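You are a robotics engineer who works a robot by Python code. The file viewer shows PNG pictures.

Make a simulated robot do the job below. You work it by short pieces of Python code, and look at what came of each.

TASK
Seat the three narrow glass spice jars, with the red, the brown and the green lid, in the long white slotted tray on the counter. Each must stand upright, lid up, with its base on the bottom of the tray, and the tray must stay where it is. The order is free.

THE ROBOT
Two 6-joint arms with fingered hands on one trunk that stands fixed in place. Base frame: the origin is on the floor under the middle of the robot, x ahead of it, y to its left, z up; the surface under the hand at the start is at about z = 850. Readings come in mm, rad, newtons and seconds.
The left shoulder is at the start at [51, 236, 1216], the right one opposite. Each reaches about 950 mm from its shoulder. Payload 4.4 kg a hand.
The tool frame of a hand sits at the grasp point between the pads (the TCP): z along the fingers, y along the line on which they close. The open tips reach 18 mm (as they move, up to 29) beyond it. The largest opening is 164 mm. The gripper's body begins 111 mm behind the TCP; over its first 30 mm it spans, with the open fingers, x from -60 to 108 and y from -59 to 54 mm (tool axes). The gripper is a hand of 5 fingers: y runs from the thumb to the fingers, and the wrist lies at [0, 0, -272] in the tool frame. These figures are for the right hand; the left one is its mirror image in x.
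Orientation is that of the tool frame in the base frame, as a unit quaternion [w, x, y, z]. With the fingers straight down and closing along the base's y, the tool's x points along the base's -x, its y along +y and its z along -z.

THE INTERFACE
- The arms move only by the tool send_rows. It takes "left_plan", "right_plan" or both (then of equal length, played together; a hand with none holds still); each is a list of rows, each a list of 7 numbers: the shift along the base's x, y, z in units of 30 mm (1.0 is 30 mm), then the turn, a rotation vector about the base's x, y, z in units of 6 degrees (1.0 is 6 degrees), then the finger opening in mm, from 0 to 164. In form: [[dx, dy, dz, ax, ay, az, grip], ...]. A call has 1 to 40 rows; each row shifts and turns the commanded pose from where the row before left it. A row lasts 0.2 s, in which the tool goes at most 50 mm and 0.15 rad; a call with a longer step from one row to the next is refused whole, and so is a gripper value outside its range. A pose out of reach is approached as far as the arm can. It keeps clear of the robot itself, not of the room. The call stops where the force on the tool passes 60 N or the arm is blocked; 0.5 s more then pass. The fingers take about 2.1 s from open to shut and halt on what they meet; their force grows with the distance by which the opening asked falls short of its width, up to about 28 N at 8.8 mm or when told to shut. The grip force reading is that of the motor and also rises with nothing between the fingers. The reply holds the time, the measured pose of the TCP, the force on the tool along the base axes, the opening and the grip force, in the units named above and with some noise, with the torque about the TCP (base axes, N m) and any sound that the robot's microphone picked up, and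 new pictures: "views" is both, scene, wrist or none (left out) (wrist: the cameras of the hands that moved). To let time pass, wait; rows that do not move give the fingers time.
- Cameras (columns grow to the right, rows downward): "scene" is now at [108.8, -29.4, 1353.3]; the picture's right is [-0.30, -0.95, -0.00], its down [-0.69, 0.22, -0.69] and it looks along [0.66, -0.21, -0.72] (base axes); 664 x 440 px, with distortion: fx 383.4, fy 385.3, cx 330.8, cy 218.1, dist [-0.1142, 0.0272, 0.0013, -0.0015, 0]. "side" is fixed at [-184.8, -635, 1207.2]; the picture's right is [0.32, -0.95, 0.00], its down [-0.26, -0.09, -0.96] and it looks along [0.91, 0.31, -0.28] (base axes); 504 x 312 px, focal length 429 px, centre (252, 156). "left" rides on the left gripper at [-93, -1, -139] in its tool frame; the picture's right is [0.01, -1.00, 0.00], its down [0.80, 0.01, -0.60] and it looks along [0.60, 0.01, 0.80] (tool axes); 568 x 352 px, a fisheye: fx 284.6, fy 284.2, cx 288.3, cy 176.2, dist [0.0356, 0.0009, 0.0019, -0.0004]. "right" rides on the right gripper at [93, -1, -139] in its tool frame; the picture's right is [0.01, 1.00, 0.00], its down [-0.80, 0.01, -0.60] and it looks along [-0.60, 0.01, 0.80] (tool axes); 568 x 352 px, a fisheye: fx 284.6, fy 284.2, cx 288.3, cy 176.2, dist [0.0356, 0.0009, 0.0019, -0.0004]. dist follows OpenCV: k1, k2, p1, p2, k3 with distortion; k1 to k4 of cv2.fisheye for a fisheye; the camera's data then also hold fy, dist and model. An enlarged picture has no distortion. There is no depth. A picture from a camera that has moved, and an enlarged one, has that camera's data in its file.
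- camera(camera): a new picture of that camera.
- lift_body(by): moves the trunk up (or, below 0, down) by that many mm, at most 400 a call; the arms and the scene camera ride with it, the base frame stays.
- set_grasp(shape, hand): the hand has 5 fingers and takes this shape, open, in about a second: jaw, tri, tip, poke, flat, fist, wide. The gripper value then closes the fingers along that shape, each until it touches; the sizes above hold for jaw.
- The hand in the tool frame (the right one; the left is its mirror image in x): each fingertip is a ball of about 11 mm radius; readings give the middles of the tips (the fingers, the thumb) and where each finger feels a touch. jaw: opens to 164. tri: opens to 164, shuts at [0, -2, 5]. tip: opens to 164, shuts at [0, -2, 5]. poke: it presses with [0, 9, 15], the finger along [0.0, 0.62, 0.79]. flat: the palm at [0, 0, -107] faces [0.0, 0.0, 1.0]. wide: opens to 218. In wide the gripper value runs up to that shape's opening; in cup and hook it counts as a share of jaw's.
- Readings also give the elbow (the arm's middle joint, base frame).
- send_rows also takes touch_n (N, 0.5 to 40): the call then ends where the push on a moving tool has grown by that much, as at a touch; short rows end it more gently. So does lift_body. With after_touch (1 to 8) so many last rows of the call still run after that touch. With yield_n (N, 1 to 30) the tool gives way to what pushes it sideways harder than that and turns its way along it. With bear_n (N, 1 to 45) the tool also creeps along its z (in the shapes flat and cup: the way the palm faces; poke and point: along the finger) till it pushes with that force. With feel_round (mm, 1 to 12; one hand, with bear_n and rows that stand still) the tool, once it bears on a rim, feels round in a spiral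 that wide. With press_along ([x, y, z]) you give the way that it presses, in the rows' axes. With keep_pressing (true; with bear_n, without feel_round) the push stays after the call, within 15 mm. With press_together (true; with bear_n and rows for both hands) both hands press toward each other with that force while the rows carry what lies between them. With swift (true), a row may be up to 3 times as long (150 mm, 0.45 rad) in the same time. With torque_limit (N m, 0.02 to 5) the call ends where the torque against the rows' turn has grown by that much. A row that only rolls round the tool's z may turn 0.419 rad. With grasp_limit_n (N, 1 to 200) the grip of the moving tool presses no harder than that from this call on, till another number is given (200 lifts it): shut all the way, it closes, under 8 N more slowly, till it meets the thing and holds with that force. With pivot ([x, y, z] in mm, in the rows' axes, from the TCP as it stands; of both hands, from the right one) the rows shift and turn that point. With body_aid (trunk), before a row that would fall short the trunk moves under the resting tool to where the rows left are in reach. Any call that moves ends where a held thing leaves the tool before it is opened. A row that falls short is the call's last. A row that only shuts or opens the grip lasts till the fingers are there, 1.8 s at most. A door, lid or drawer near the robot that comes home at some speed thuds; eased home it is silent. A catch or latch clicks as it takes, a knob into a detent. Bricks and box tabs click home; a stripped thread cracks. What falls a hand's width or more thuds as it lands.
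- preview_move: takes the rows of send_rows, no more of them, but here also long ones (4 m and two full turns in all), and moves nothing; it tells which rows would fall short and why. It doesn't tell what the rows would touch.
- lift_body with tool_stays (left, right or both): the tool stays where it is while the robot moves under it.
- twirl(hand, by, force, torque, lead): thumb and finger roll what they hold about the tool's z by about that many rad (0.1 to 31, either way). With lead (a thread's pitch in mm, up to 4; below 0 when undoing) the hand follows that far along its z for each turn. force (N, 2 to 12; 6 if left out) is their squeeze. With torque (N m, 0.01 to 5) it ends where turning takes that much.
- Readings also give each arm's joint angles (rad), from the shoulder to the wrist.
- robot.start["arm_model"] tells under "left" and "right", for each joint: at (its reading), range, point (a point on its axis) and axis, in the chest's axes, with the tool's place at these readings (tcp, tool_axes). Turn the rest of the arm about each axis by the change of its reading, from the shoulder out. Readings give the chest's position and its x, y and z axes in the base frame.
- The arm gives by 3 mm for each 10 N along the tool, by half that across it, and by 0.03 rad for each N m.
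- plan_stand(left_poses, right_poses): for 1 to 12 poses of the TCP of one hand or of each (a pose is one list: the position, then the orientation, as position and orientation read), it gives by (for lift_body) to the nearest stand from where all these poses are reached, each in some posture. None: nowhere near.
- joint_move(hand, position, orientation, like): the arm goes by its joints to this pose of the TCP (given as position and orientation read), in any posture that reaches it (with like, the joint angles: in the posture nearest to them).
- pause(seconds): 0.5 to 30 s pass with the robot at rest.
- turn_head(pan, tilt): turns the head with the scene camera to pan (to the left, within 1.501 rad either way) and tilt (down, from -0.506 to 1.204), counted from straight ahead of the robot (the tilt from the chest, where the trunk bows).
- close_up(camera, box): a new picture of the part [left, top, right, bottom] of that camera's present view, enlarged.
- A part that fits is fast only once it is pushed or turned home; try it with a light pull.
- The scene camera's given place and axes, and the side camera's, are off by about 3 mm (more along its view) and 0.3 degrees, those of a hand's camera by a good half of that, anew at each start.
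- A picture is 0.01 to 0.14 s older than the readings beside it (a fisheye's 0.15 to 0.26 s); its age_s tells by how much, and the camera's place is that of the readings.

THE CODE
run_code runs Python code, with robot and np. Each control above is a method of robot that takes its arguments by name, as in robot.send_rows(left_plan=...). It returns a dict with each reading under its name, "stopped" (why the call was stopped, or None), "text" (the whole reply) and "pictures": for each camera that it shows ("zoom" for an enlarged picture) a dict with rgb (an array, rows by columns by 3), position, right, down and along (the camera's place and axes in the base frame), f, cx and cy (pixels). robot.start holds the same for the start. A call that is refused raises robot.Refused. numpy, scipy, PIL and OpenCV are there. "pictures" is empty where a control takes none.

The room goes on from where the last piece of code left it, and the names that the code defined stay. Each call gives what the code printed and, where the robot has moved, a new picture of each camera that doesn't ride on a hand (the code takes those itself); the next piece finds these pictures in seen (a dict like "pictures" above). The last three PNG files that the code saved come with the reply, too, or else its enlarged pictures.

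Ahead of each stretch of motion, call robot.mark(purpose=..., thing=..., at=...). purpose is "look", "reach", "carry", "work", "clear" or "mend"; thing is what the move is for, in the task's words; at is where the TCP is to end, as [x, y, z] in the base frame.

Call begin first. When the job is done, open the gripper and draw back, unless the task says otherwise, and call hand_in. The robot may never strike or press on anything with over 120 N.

Request:
begin()

```text
The code runs in /workdir/runs/start0.
time_s: 0.0
left_position: [665.1, -25.1, 1029.3]
left_orientation: [-0.001, -0.001, 1.0, 0.001]
left_contact_force: [0.9, 0.2, -0.3]
left_moment: [-0.05, 0.03, 0.01]
left_grip_width: 163.7
left_gripper_force: 0.0
left_shape: jaw
left_fingertips: [[-43.4, 92.3, 6.4], [-14.6, 92.7, 5.6], [13.6, 93.1, 5.9], [42.4, 93.1, 5.7], [0.0, -96.9, 3.3]]
left_joint angles: [1.527, -0.042, 0.0, 0.665, 0.286, -2.035, 2.068]
left_elbow: [384.8, 117.4, 1183.5]
right_position: [419.0, -503.5, 1061.8]
right_orientation: [-0.001, 0.0, 1.0, 0.0]
right_contact_force: [-0.9, 0.5, 0.3]
right_moment: [-0.01, 0.01, 0.0]
right_grip_width: 163.9
right_gripper_force: 0.2
right_shape: jaw
right_fingertips: [[42.4, 92.7, 6.5], [14.3, 93.5, 7.0], [-14.0, 92.6, 7.0], [-42.2, 92.8, 6.9], [0.3, -96.0, 4.1]]
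right_joint angles: [0.483, 1.518, 0.0, 1.799, -1.494, 1.986, 1.97]
right_elbow: [120.9, -586.4, 1203.6]
trunk travel left (down, up): [-450.0, 292.0]
chest position: [17.2, -4.9, 1196.9]
chest axes: [[0.9991, 0.0002, -0.0415], [0.0, 1.0, 0.0039], [0.0415, -0.0039, 0.9991]]
head pan, tilt: [-0.304, 0.801]
at 0 s; pictures: scene, side
```

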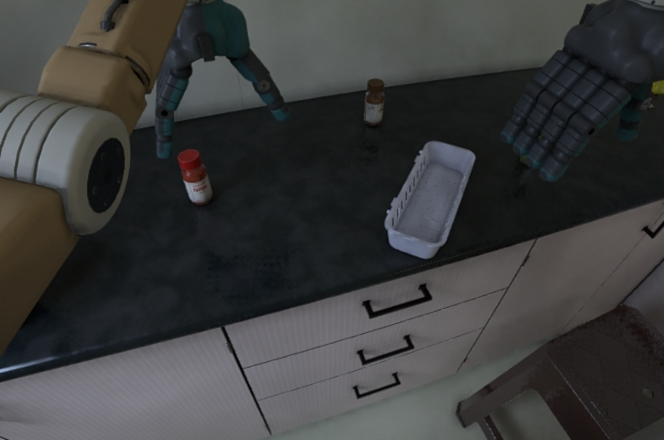

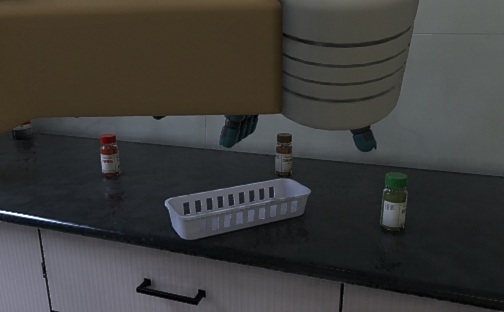

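```python
import json
print(robot.start.keys())
for k,v in robot.start['pictures'].items():
    print(k,{a:(b if a!='rgb' else b.shape) for a,b in v.items()})
print(robot.start['arm_model'])
print(robot.start['text'])
from PIL import Image
P0=robot.start['pictures']
r=robot.close_up(camera='scene',box=[360,120,520,270]); Z1=r['pictures']['zoom']
print({a:(b if a!='rgb' else b.shape) for a,b in Z1.items()})
r=robot.close_up(camera='side',box=[150,150,330,260]); Z2=r['pictures']['zoom']
print({a:(b if a!='rgb' else b.shape) for a,b in Z2.items()})
```

```text
dict_keys(['stopped', 'text', 'time_s', 'left_position', 'left_orientation', 'left_contact_force', 'left_moment', 'left_grip_width', 'left_gripper_force', 'left_shape', 'left_fingertips', 'left_joint angles', 'left_elbow', 'right_position', 'right_orientation', 'right_contact_force', 'right_moment', 'right_grip_width', 'right_gripper_force', 'right_shape', 'right_fingertips', 'right_joint angles', 'right_elbow', 'trunk travel left (down, up)', 'chest position', 'chest axes', 'head pan, tilt', 'pictures', 'arm_model'])
scene {'position': array([ 108.8,  -29.4, 1353.3]), 'right': array([-0.2994, -0.9541, -0.0017]), 'down': array([-0.6901,  0.2178, -0.6901]), 'along': array([ 0.6589, -0.2054, -0.7237]), 'f': 383.4, 'cx': 330.8, 'cy': 218.1, 'fy': 385.3, 'dist': array([-0.1142,  0.0272,  0.0013, -0.0015,  0.    ]), 'model': 'radial', 'age_s': 0.025, 'rgb': (440, 664, 3)}
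right {'position': array([ 324.2, -505.2, 1201.1]), 'right': array([-0.0126,  0.9999,  0.0026]), 'down': array([0.8019, 0.0086, 0.5974]), 'along': array([ 0.5973,  0.0097, -0.802 ]), 'f': 284.6, 'cx': 288.3, 'cy': 176.2, 'fy': 284.2, 'dist': array([ 0.0356,  0.0009,  0.0019, -0.0004]), 'model': 'fisheye', 'age_s': 0.199, 'rgb': (352, 568, 3)}
left {'position': array([ 757.7,  -24.7, 1166.4]), 'right': array([-0.0115, -0.9999, -0.0025]), 'down': array([-0.7996,  0.0076,  0.6004]), 'along': array([-0.6004,  0.0089, -0.7997]), 'f': 284.6, 'cx': 288.3, 'cy': 176.2, 'fy': 284.2, 'dist': array([ 0.0356,  0.0009,  0.0019, -0.0004]), 'model': 'fisheye', 'age_s': 0.212, 'rgb': (352, 568, 3)}
side {'position': array([-184.8, -635. , 1207.2]), 'right': array([ 0.3202, -0.9473,  0.    ]), 'down': array([-0.2644, -0.0894, -0.9603]), 'along': array([ 0.9097,  0.3075, -0.2791]), 'f': 428.6, 'cx': 252.0, 'cy': 156.0, 'age_s': 0.065, 'rgb': (312, 504, 3)}
{'left': {'at': [1.52734, -0.04241, 0.0, 0.66462, 0.28658, -2.0347, 2.06891], 'range': [[-1.15192, 2.96706], [-0.40143, 2.56563], [0.0, 0.0], [0.03491, 2.51327], [-2.86234, 2.86234], [-2.00713, 2.00713], [-3.00197, 3.00197]], 'point': [[11.8, 175.1, 0.3], [32.9, 241.2, 19.6], [132.8, 208.4, 5.7], [367.1, 122.8, 2.8], [464.0, 79.8, 28.0], [633.6, -14.2, 136.0], [636.2, -14.5, 81.1]], 'axis': [[0.0019, -0.9565, -0.2917], [0.0369, -0.2915, 0.9559], [0.0, 0.0, 0.0], [-0.3338, -0.9052, -0.2631], [-0.7642, 0.4233, -0.4867], [-0.4762, -0.8792, -0.017], [-0.0472, 0.0063, 0.9989]], 'slides': [False, False, False, False, False, False, False], 'tcp': [646.4, -15.9, -135.7], 'tool_axes': [[-0.9989, -0.0015, -0.0472], [-0.0012, 1.0, -0.0064], [0.0472, -0.0063, -0.9989]]}, 'right': {'at': [0.48311, 1.51861, 0.0, 1.79891, -1.49365, 1.98584, 1.97048],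 'range': [[-1.15192, 2.96706], [-0.40143, 2.56563], [0.0, 0.0], [0.03491, 2.51327], [-2.86234, 2.86234], [-2.00713, 2.00713], [-3.00197, 3.00197]], 'point': [[11.7, -165.7, 1.6], [21.6, -236.9, 4.3], [38.6, -341.6, 3.3], [105.5, -581.7, 14.8], [202.4, -572.9, 63.5], [385.2, -493.3, 161.2], [387.7, -493.6, 106.2]], 'axis': [[-0.0022, -0.9542, 0.2993], [-0.8825, -0.1389, -0.4493], [0.0, 0.0, 0.0], [-0.4422, -0.0804, 0.8933], [0.8234, 0.3586, 0.4398], [-0.3887, 0.9211, -0.0233], [0.0463, -0.0057, -0.9989]], 'slides': [False, False, False, False, False, False, False], 'tcp': [397.8, -494.9, -110.5], 'tool_axes': [[-0.9989, -0.0003, -0.0463], [0.0, 1.0, -0.0057], [0.0463, -0.0057, -0.9989]]}}
time_s: 0.0
left_position: [665.1, -25.1, 1029.3]
left_orientation: [-0.001, -0.001, 1.0, 0.001]
left_contact_force: [0.9, 0.2, -0.3]
left_moment: [-0.05, 0.03, 0.01]
left_grip_width: 163.7
left_gripper_force: 0.0
left_shape: jaw
left_fingertips: [[-43.4, 92.3, 6.4], [-14.6, 92.7, 5.6], [13.6, 93.1, 5.9], [42.4, 93.1, 5.7], [0.0, -96.9, 3.3]]
left_joint angles: [1.527, -0.042, 0.0, 0.665, 0.286, -2.035, 2.068]
left_elbow: [384.8, 117.4, 1183.5]
right_position: [419.0, -503.5, 1061.8]
right_orientation: [-0.001, 0.0, 1.0, 0.0]
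right_contact_force: [-0.9, 0.5, 0.3]
right_moment: [-0.01, 0.01, 0.0]
right_grip_width: 163.9
right_gripper_force: 0.2
right_shape: jaw
right_fingertips: [[42.4, 92.7, 6.5], [14.3, 93.5, 7.0], [-14.0, 92.6, 7.0], [-42.2, 92.8, 6.9], [0.3, -96.0, 4.1]]
right_joint angles: [0.483, 1.518, 0.0, 1.799, -1.494, 1.986, 1.97]
right_elbow: [120.9, -586.4, 1203.6]
trunk travel left (down, up): [-450.0, 292.0]
chest position: [17.2, -4.9, 1196.9]
chest axes: [[0.9991, 0.0002, -0.0415], [0.0, 1.0, 0.0039], [0.0415, -0.0039, 0.9991]]
head pan, tilt: [-0.304, 0.801]
{'position': array([ 108.8,  -29.4, 1353.3]), 'right': array([-0.2994, -0.9541, -0.0017]), 'down': array([-0.6901,  0.2178, -0.6901]), 'along': array([ 0.6589, -0.2054, -0.7237]), 'f': 1091.6, 'cx': 10.1, 'cy': 289.2, 'age_s': 0.025, 'rgb': (441, 664, 3)}
{'position': array([-184.8, -635. , 1207.2]), 'right': array([ 0.3202, -0.9473,  0.    ]), 'down': array([-0.2644, -0.0894, -0.9603]), 'along': array([ 0.9097,  0.3075, -0.2791]), 'f': 1200.1, 'cx': 285.6, 'cy': 18.8, 'age_s': 0.065, 'rgb': (312, 504, 3)}
at 0 s; pictures: 002_zoom.png, 003_zoom.png
```

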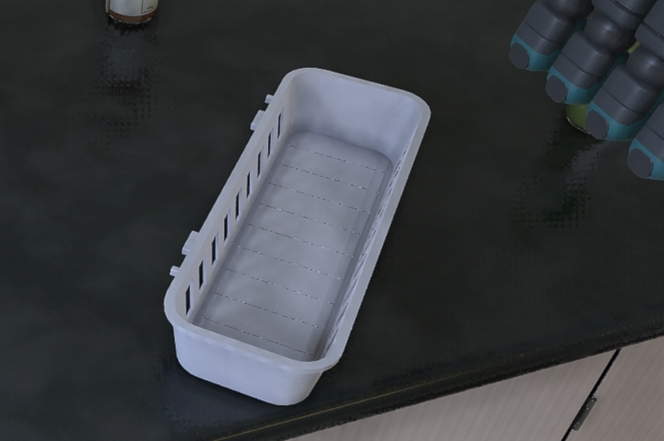

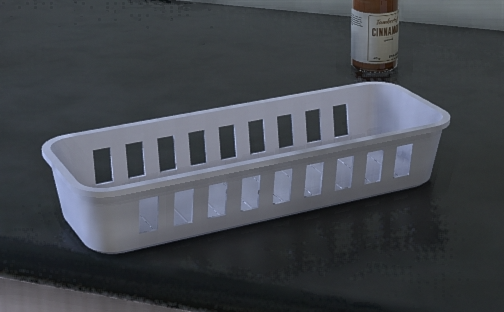

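```python
def save(p,name,sc=1):
    im=Image.fromarray(p['rgb'])
    if sc!=1: im=im.resize((im.width*sc,im.height*sc),Image.LANCZOS)
    im.save(name)
Zs={}
for nm,cam,box in [('red_sc','scene',[140,140,250,215]),('brown_sc','scene',[320,65,430,140]),('red_sd','side',[65,125,155,185]),('brown_sd','side',[240,125,330,185]),('green_sd','side',[335,165,455,240])]:
    Zs[nm]=robot.close_up(camera=cam,box=box)['pictures']['zoom']
    print(nm,{a:(b if a!='rgb' else b.shape) for a,b in Zs[nm].items() if a in('f','cx','cy','rgb')})
    save(Zs[nm],nm+'.png')
save(P0['left'],'l0.png',2);save(P0['right'],'r0.png',2)
import os;print(os.getcwd(),os.listdir('.'))
```

```text
red_sc {'f': 2184.5, 'cx': 1123.8, 'cy': 458.1, 'rgb': (441, 664, 3)}
brown_sc {'f': 2146.6, 'cx': 76.5, 'cy': 877.9, 'rgb': (441, 664, 3)}
red_sd {'f': 2228.8, 'cx': 990.4, 'cy': 161.2, 'rgb': (312, 504, 3)}
brown_sd {'f': 2228.8, 'cx': 80.4, 'cy': 161.2, 'rgb': (312, 504, 3)}
green_sd {'f': 1783.0, 'cx': -342.9, 'cy': -37.4, 'rgb': (312, 504, 3)}
/workdir/runs/start0 ['now.json', '.link', 'brown_sc.png', 'red_sc.png', '.new', '.mark', '.shown', 'l0.png', 'red_sd.png', 'printed.txt', 'brown_sd.png', 'pics', 'r0.png', 'green_sd.png']
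at 0 s; pictures: green_sd.png, l0.png, r0.png
```

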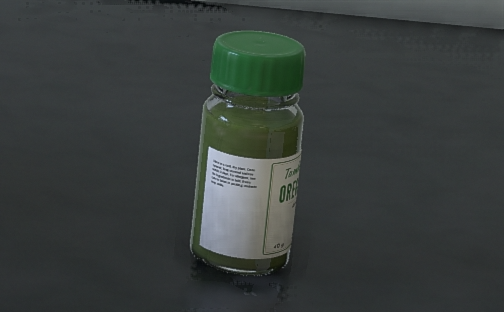

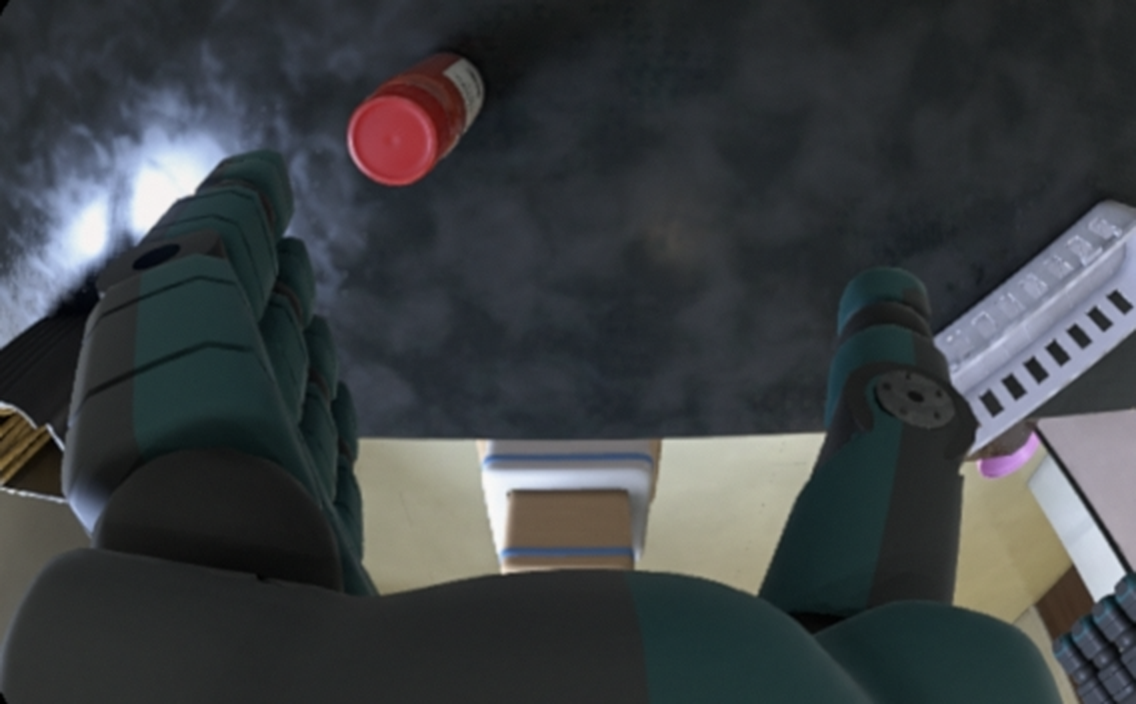

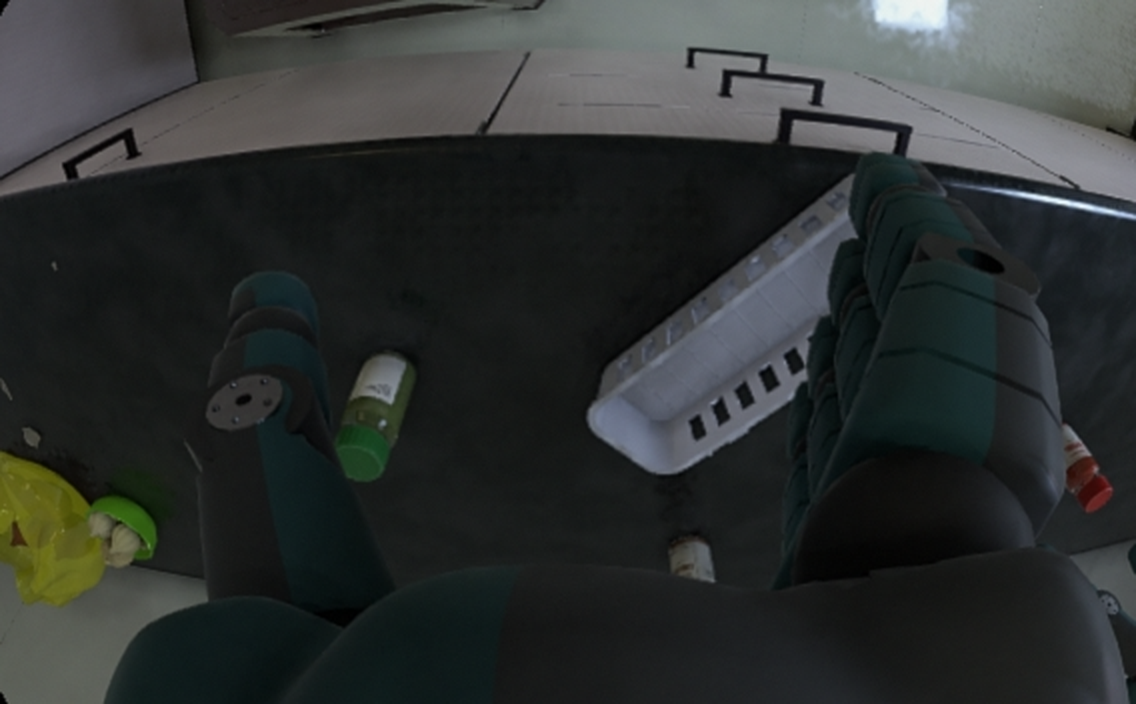

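View /workdir/runs/start0/red_sc.png

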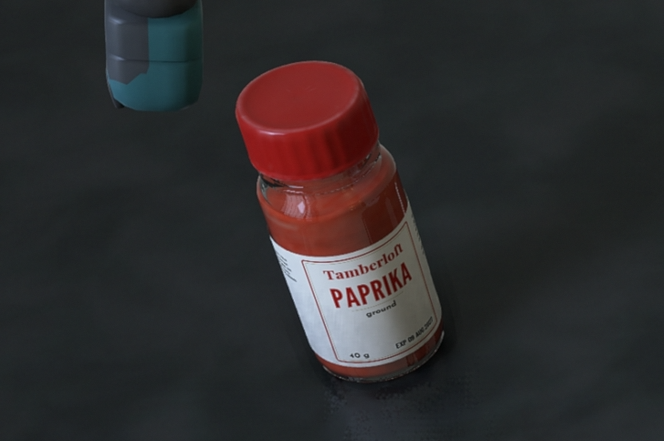

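View /workdir/runs/start0/brown_sc.png

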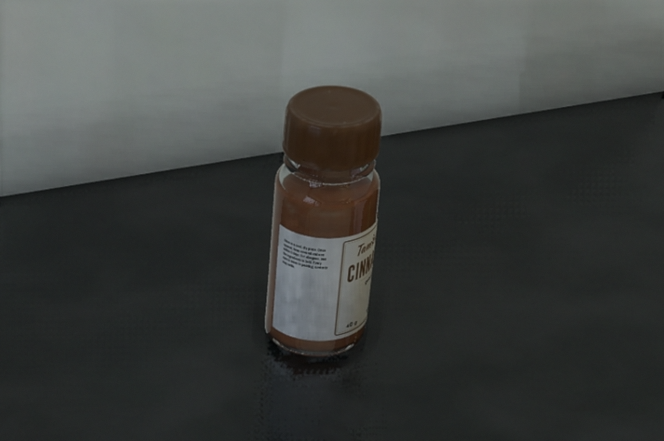

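View /workdir/runs/start0/red_sd.png

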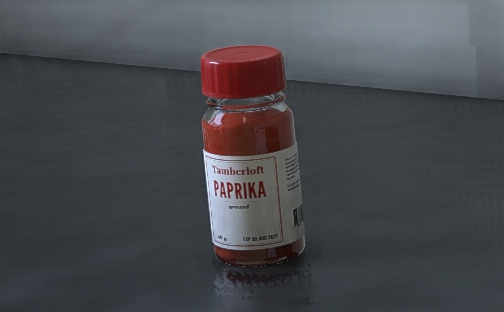

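View /workdir/runs/start0/brown_sd.png

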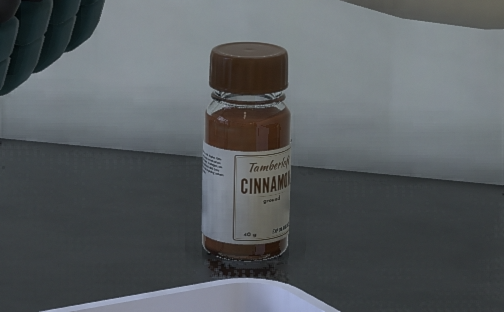

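```python
import cv2
def ray(p,u,v):
    fy=p.get('fy',p['f'])
    K=np.array([[p['f'],0,p['cx']],[0,fy,p['cy']],[0,0,1.]])
    m=p.get('model')
    pt=np.array([[[u,v]]],float)
    if m=='fisheye': x,y=cv2.fisheye.undistortPoints(pt,K,np.array(p['dist'],float))[0,0]
    elif m=='radial': x,y=cv2.undistortPoints(pt,K,np.array(p['dist'],float))[0,0]
    else: x,y=(u-p['cx'])/p['f'],(v-p['cy'])/fy
    d=x*np.array(p['right'])+y*np.array(p['down'])+np.array(p['along'])
    return np.array(p['position'],float),d/np.linalg.norm(d)
def proj(p,X):
    X=np.atleast_2d(np.array(X,float))-np.array(p['position'])
    C=np.stack([X@p['right'],X@p['down'],X@p['along']],1)
    fy=p.get('fy',p['f']);m=p.get('model')
    K=np.array([[p['f'],0,p['cx']],[0,fy,p['cy']],[0,0,1.]])
    if m=='fisheye':
        r=np.hypot(C[:,0],C[:,1]);th=np.arctan2(r,C[:,2]);k=p['dist']
        td=th*(1+k[0]*th**2+k[1]*th**4+k[2]*th**6+k[3]*th**8)
        return np.stack([p['cx']+p['f']*td*C[:,0]/r,p['cy']+fy*td*C[:,1]/r],1)
    if m=='radial': return cv2.projectPoints(C,np.zeros(3),np.zeros(3),K,np.array(p['dist'],float))[0][:,0]
    return np.stack([p['cx']+p['f']*C[:,0]/C[:,2],p['cy']+fy*C[:,1]/C[:,2]],1)
def tri(rs):
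    A=np.zeros((3,3));b=np.zeros(3)
    for o,d in rs:
        M=np.eye(3)-np.outer(d,d);A+=M;b+=M@o
    X=np.linalg.solve(A,b)
    return X,[float(np.linalg.norm(np.cross(X-o,d)).round(1)) for o,d in rs]
def onz(p,u,v,z):
    o,d=ray(p,u,v);return o+d*(z-o[2])/d[2]
np.set_printoptions(precision=1,suppress=True)
print('red',tri([ray(Zs['red_sc'],299,96),ray(Zs['red_sd'],241,54)]))
print('red3',tri([ray(Zs['red_sc'],299,96),ray(Zs['red_sd'],241,54),ray(P0['left'],391/2,139/2)]))
print('brown',tri([ray(Zs['brown_sc'],334,106),ray(Zs['brown_sd'],249,50)]))
print('green',tri([ray(Zs['green_sd'],260,43),ray(P0['right'],361/2,461/2)]))
for z in (945,950,955): print(onz(Zs['green_sd'],260,43,z),onz(P0['right'],361/2,461/2,z))
# base
for z in (845,850,855):
    print(z,onz(Zs['red_sc'],387,345,z),onz(Zs['brown_sc'],314,334,z),onz(Zs['green_sd'],240,260,z))
```

```text
red (array([695. ,  47.8, 953.5]), [2.5, 2.5])
red3 (array([700.2,  49.7, 951. ]), [3.2, 3.1, 1.3])
brown (array([ 852.7, -370.2,  950.7]), [3.5, 3.5])
green (array([ 601.8, -647.3,  954.3]), [1.2, 1.2])
[ 633.4 -648.7  945. ] [ 611.  -651.2  945. ]
[ 617.8 -648.4  950. ] [ 605.4 -648.3  950. ]
[ 602.2 -648.2  955. ] [ 599.8 -645.5  955. ]
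845 [697.1  48.3 845. ] [ 850.  -368.4  845. ] [ 615.2 -649.1  845. ]
850 [691.3  47.6 850. ] [ 842.7 -365.   850. ] [ 604.2 -648.9  850. ]
855 [685.5  46.8 855. ] [ 835.4 -361.7  855. ] [ 593.1 -648.7  855. ]
at 0 s; pictures: none, as the robot has not moved
```

```python
save(Z1,'z1.png',2);save(Z2,'z2.png',3)
from scipy.spatial.transform import Rotation as Rot
def quat(R):
    q=Rot.from_matrix(R).as_quat();return [q[3],q[0],q[1],q[2]]
def Rq(q): return Rot.from_quat([q[1],q[2],q[3],q[0]]).as_matrix()
Rdown=np.diag([-1.,1,-1])
def Ryaw(d): return Rot.from_euler('z',d,degrees=True).as_matrix()@Rdown
for nm,pos in [('brown',[850,-368,950]),('green',[602,-648,950]),('tray',[590,-350,950])]:
  for yaw in (-40,0,50):
    r=robot.plan_stand(right_poses=[pos+quat(Ryaw(yaw))]);print(nm,yaw,r['text'])
for nm,pos in [('red',[700,50,950]),('tray',[530,-300,950])]:
  for yaw in (-40,0,50):
    r=robot.plan_stand(left_poses=[pos+quat(Ryaw(yaw))]);print(nm,yaw,r['text'])
```

```text
brown -40 by: None
brown 0 by: None
brown 50 by: None
green -40 by: None
green 0 by: None
green 50 by: None
tray -40 by: 200.0
tray 0 by: 200.0
tray 50 by: 200.0
red -40 by: None
red 0 by: None
red 50 by: None
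tray -40 by: None
tray 0 by: None
tray 50 by: None
at 0 s; pictures: scene, side, z1.png, z2.png
```

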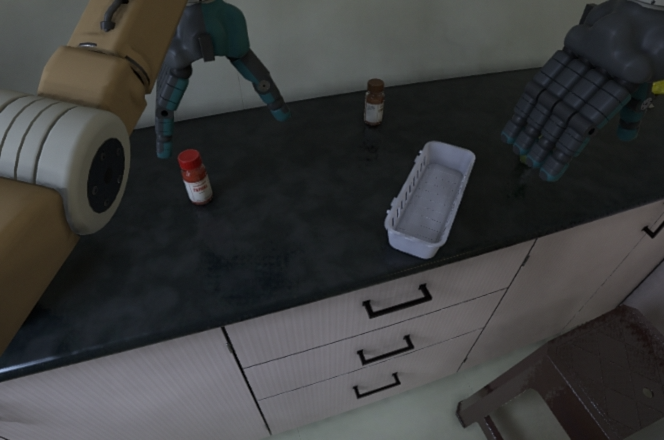

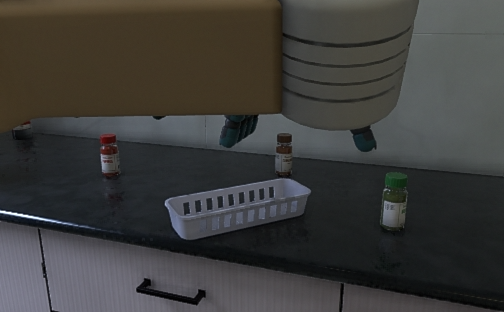

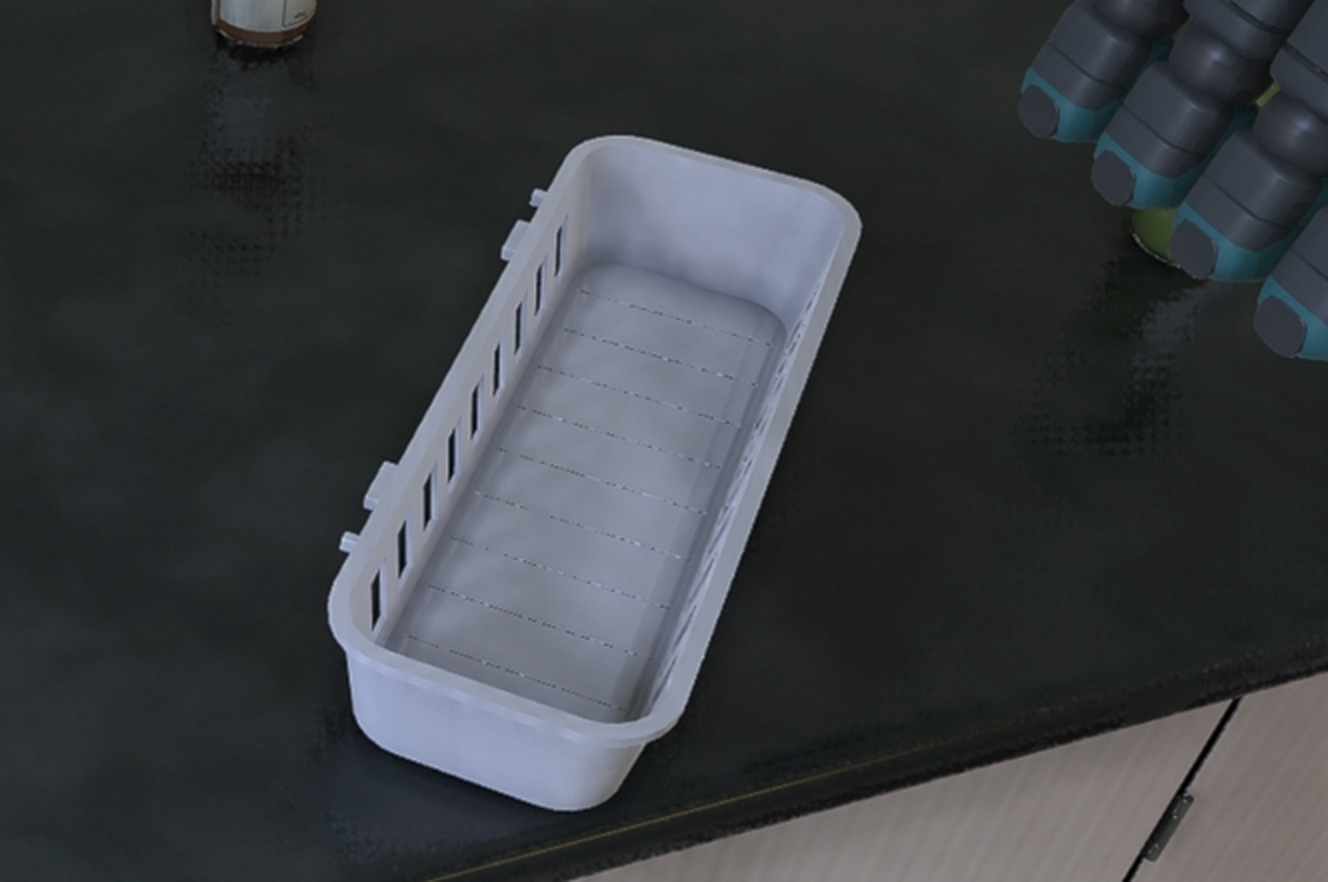

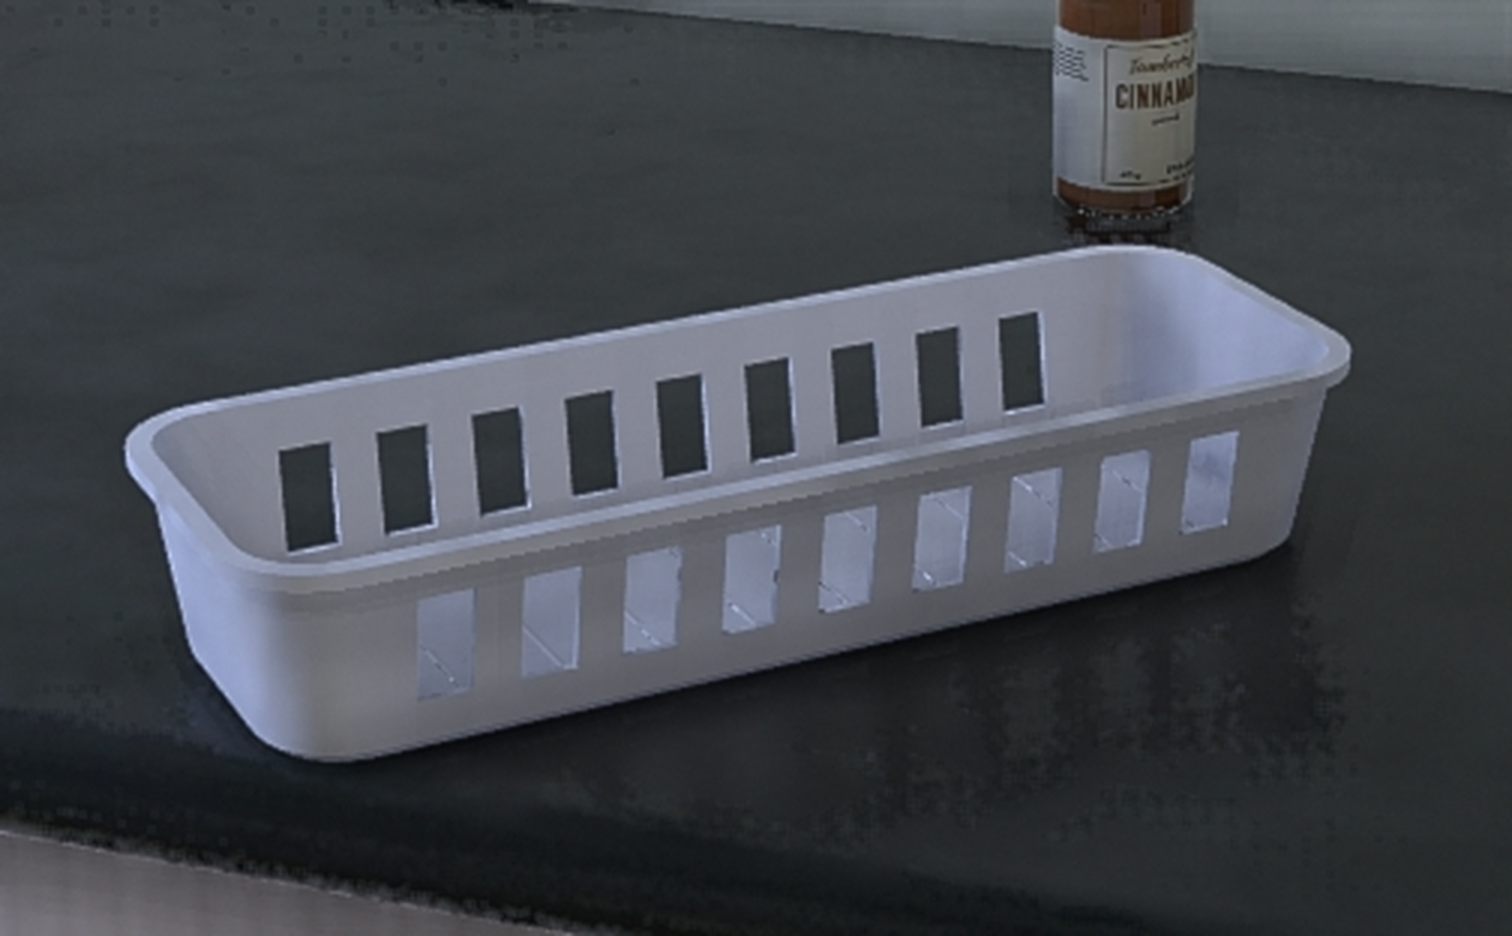

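```python
from scipy.optimize import least_squares
rim1=np.array([(620,135),(680,147),(760,167),(820,184),(850,202),(861,228),(830,305),(780,445),(730,585),(690,690),(660,728),(620,738),(560,725),(450,685),(370,655),(340,630),(329,603),(345,565),(420,428),(480,318),(545,198),(572,152)])/2
rim2=np.array([(125,450),(150,420),(200,404),(400,366),(700,315),(1000,261),(1120,245),(1190,254),(1270,297),(1335,330),(1351,350),(1320,372),(1100,420),(800,482),(500,546),(320,575),(250,572),(200,545),(150,490)])/3
def sdf(P,cx,cy,th,L,W,r):
    c,s=np.cos(th),np.sin(th)
    a=(P[:,0]-cx)*c+(P[:,1]-cy)*s;b=-(P[:,0]-cx)*s+(P[:,1]-cy)*c
    q=np.stack([abs(a)-L/2+r,abs(b)-W/2+r],1)
    return np.linalg.norm(np.maximum(q,0),axis=1)+np.minimum(q.max(1),0)-r
def res(x):
    A=np.array([onz(Z1,u,v,x[6]) for u,v in rim1]);B=np.array([onz(Z2,u,v,x[6]) for u,v in rim2])
    return np.r_[sdf(A,*x[:6]),0.5*sdf(B,*x[:6])]
s=least_squares(res,[580,-350,-0.7,260,100,20,905]);print(s.x,np.degrees(s.x[2]),s.fun)
for Z,rim in((Z1,rim1),(Z2,rim2)):
  for z in (900,905):
    A=np.array([onz(Z,u,v,z) for u,v in rim])
    t=least_squares(lambda x:sdf(A,*x),s.x[:6]);print(z,t.x,np.degrees(t.x[2]),np.std(t.fun))
r=robot.close_up(camera='right',box=[270,60,460,260]); Z3=r['pictures']['zoom'];save(Z3,'z3.png',2)
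print({a:(b if a!='rgb' else b.shape) for a,b in Z3.items()})
r=robot.close_up(camera='right',box=[140,165,240,250]); Z4=r['pictures']['zoom'];save(Z4,'z4.png',2)
r=robot.close_up(camera='left',box=[150,15,270,105]); Z5=r['pictures']['zoom'];save(Z5,'z5.png',2)
```

```text
[ 541.8 -360.6   -0.8  277.3  101.4   22.6  900.3] -43.703149478356096 [-2.  -2.1 -1.5 -1.8 -1.1 -0.3 -1.  -0.4  0.2 -0.1 -0.   0.5  0.9  0.4
  0.1  0.1  0.4 -0.1 -0.3 -0.4 -0.3 -0.9 -1.4 -0.5  0.6  1.3  0.6  0.8
  2.1  3.7  3.4  3.9  3.4  1.1  0.7  0.9  1.6 -0.1 -0.9 -1.2 -0.9]
900 [ 541.2 -360.    -0.8  276.2  100.9   22.5] -43.74807963112239 0.30167393080507143
905 [ 536.4 -356.3   -0.8  273.1   99.8   22.3] -43.74807937581415 0.298346400133917
900 [ 546.1 -363.7   -0.8  283.1  105.    26.6] -43.6001941697624 0.5846489592231082
905 [ 534.2 -368.1   -0.8  278.5  103.3   26.1] -43.60019426801906 0.5751331884003711
{'position': array([ 324.2, -505.2, 1201.1]), 'right': array([-0.,  1.,  0.]), 'down': array([0.8, 0. , 0.6]), 'along': array([ 0.6,  0. , -0.8]), 'f': 685.4, 'cx': 60.6, 'cy': 333.9, 'age_s': 0.199, 'rgb': (568, 568, 3)}
at 0 s; pictures: z3.png, z4.png, z5.png
```

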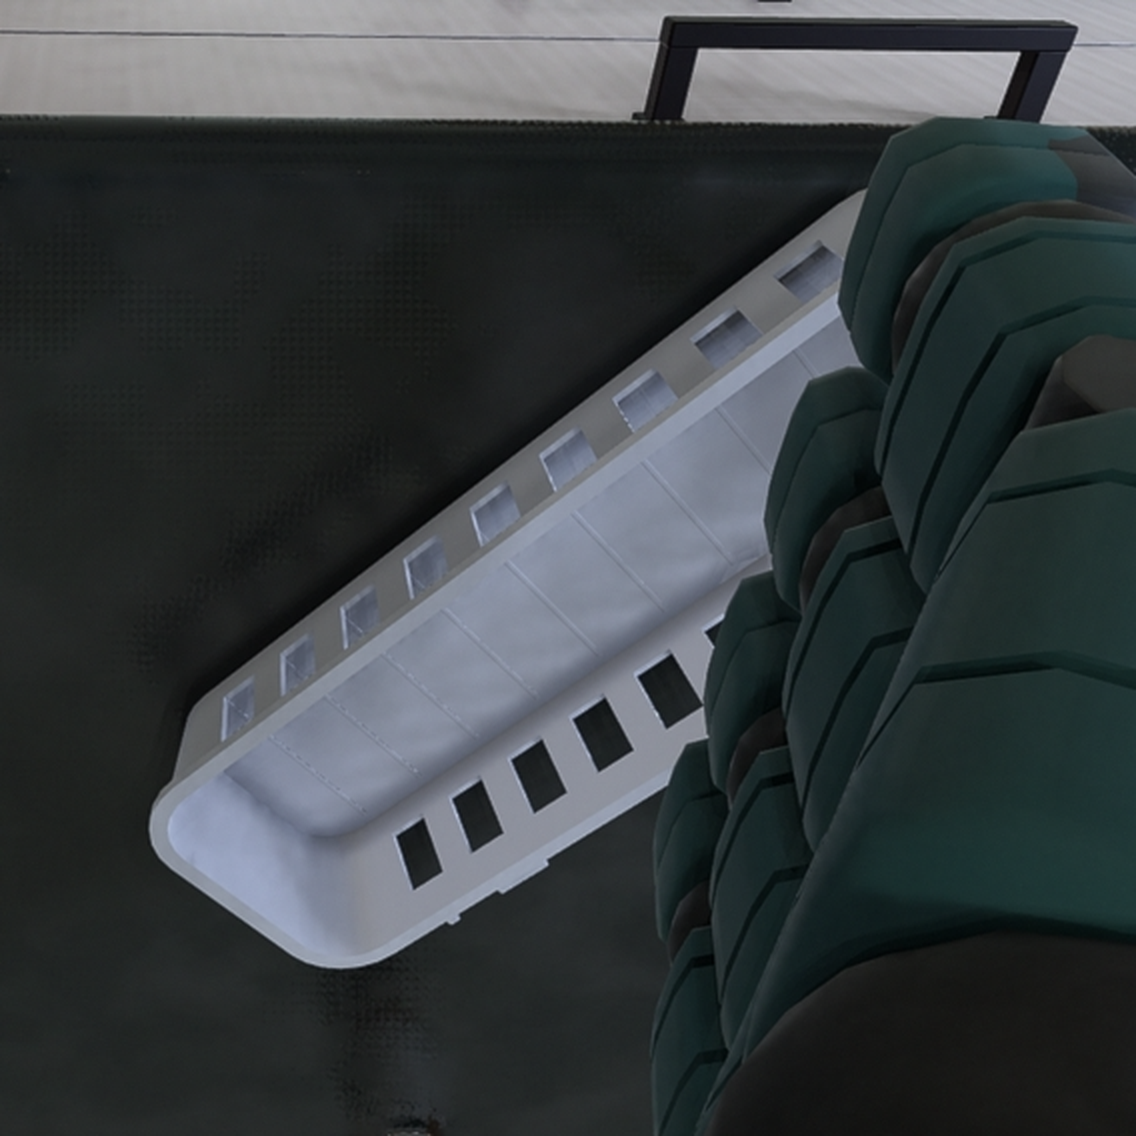

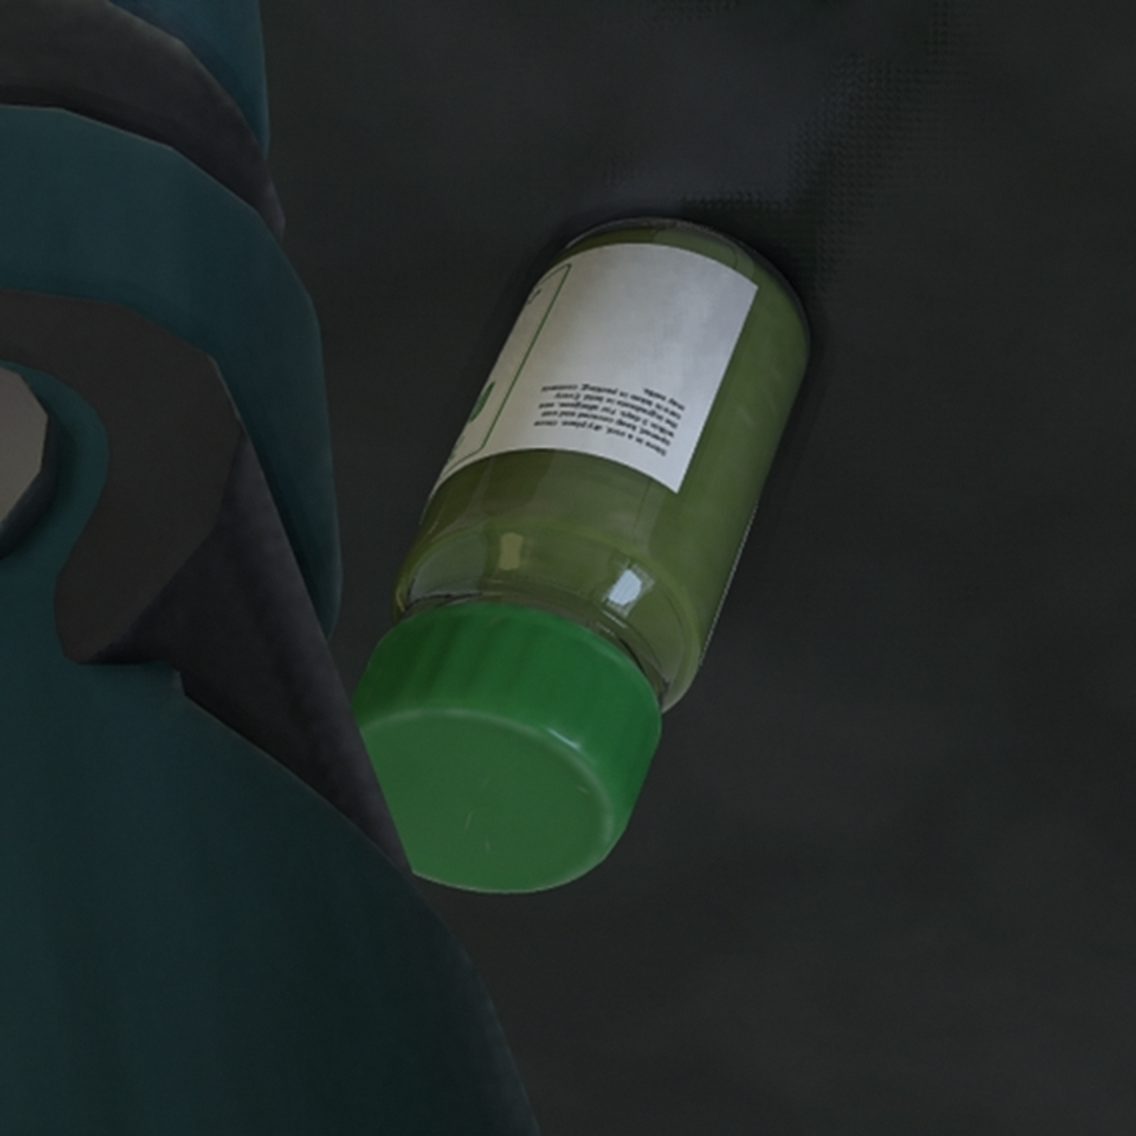

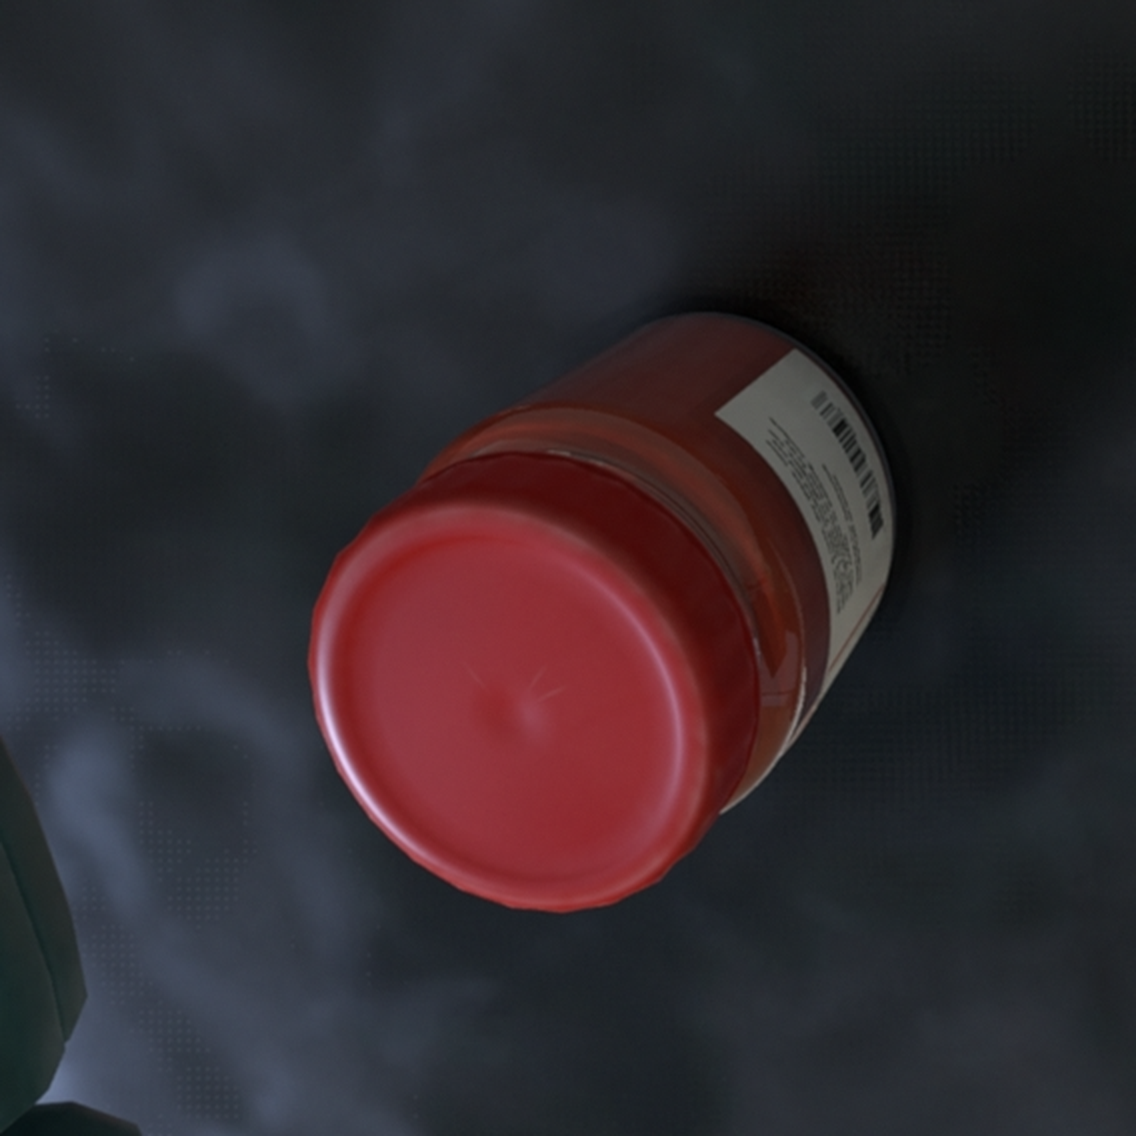

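```python
np.set_printoptions(precision=2,suppress=True,linewidth=160)
def adj(p,e):
    R=Rot.from_rotvec(np.radians(e[3:6])).as_matrix()
    q=dict(p);q['position']=np.array(p['position'])+e[:3]
    for k in('right','down','along'): q[k]=R@np.array(p[k])
    return q
rim3=np.array([(149,826),(160,858),(200,890),(290,955),(340,968),(385,957),(430,930),(600,832),(655,798),(160,798),(300,694),(500,548),(700,403),(820,317)])/2
rim3=rim3[:9]
cams=['scene','side','left','right']
lidobs=[('scene',Zs['red_sc'],0,299,96),('side',Zs['red_sd'],0,241,54),('left',Z5,0,510/2,706/2),('scene',Zs['brown_sc'],1,334,106),('side',Zs['brown_sd'],1,249,50),('side',Zs['green_sd'],2,260,43),('right',Z4,2,481/2,801/2)]
# points on the base's near outline
baseobs=[('scene',Zs['red_sc'],0,[(375,383),(345,379),(410,372),(435,355)]),('side',Zs['red_sd'],0,[(255,266)]),('scene',Zs['brown_sc'],1,[(312,357),(290,353),(340,353)]),('side',Zs['brown_sd'],1,[(245,262)]),('side',Zs['green_sd'],2,[(240,275)]),('right',Z4,2,[(650/2,217/2),(730/2,237/2),(790/2,290/2)]),('left',Z5,0,[(710/2,311/2),(800/2,338/2),(870/2,415/2),(897/2,510/2)])]
# lid outline points
lidrim=[('left',Z5,0,np.array([(308,655),(330,750),(400,845),(550,912),(660,880),(335,555)])/2),('right',Z4,2,np.array([(500,893),(420,876),(590,867)])/2)]
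def resb(x):
    E={c:x[6*i:6*i+6] for i,c in enumerate(cams)}
    J=x[24:30].reshape(3,2);zt,z0,rb,rl=x[30:34];T=x[34:41]
    o=[]
    for i,c in enumerate(cams):
        s=1 if i<2 else .6
        o+=list(E[c][:3]/(2.5*s))+list(E[c][3:]/(.25*s))
    for c,p,j,u,v in lidobs:
        a,d=ray(adj(p,E[c]),u,v);o+=list(np.cross(np.r_[J[j],zt]-a,d)/.4)
    for c,p,j,pts in baseobs:
        for u,v in pts:
            a,d=ray(adj(p,E[c]),u,v);X=a+d*(z0+1-a[2])/d[2]
            o.append((np.linalg.norm(X[:2]-J[j])-rb)*abs(d[2])/.8)
    for c,p,j,pts in lidrim:
        for u,v in pts:o.append((np.linalg.norm(onz(adj(p,E[c]),u,v,zt-1)[:2]-J[j])-rl)/.5)
    for c,p,rim,w in(('scene',Z1,rim1,1.),('side',Z2,rim2,2.5),('right',Z3,rim3,1.)):
        A=np.array([onz(adj(p,E[c]),u,v,T[6]) for u,v in rim]);o+=list(sdf(A,*T[:6])/w)
    o.append((rb-20)/1.5);o.append((z0-850)/3)
    return np.array(o)
x0=np.r_[np.zeros(24),700,50,850,-368,602,-648,952,850,20,19,541,-360,-.76,276,101,22,900]
sb=least_squares(resb,x0);x=sb.x
print(x[:24].reshape(4,6));print(x[24:30].reshape(3,2),x[30:34],x[34:],np.degrees(x[36]),np.abs(sb.fun).max(),sb.cost)
print('sd',np.sqrt(np.diag(np.linalg.inv(sb.jac.T@sb.jac)))[24:])
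ECAM={c:x[6*i:6*i+6] for i,c in enumerate(cams)}
TR=x[34:41].copy()
ax=np.array([np.cos(TR[2]),np.sin(TR[2])]);bx=np.array([-ax[1],ax[0]])
for u,v in [(620,263),(700,285),(780,320),(580,285),(530,380),(400,640),(630,715),(700,520)]:
    X=onz(adj(Z1,ECAM['scene']),u/2,v/2,x[31]+2);print((X[:2]-TR[:2])@ax,(X[:2]-TR[:2])@bx)
```

```text
[[-1.54  0.59  3.05 -0.03 -0.25 -0.29]
 [ 1.21 -0.39 -0.24 -0.06  0.07 -0.08]
 [-0.14 -0.66 -1.01  0.    0.01  0.01]
 [ 0.26  0.59  0.25 -0.02 -0.04  0.1 ]]
[[ 701.63   47.33]
 [ 853.49 -373.96]
 [ 607.4  -650.14]] [952.27 848.98  20.62  19.2 ] [ 545.52 -366.16   -0.77  281.11  102.67   23.71  899.37] -44.045809456558864 1.8289335169993493 14.452967772610227
sd [1.46 1.42 2.03 1.4  1.74 1.45 1.43 1.51 0.56 0.29 1.56 1.17 0.   1.18 0.65 1.28 1.41]
130.3272928603443 26.40067208925125
130.5028037366124 -3.588696166760168
123.24140284694496 -34.59619009202195
111.03631267395583 36.052090859373685
51.424743371804134 36.68731326694832
-85.99891792529263 36.24442122003202
-84.39104817448263 -36.46564133045126
8.275980737545714 -34.43041999538037
at 0 s; pictures: none, as the robot has not moved
```

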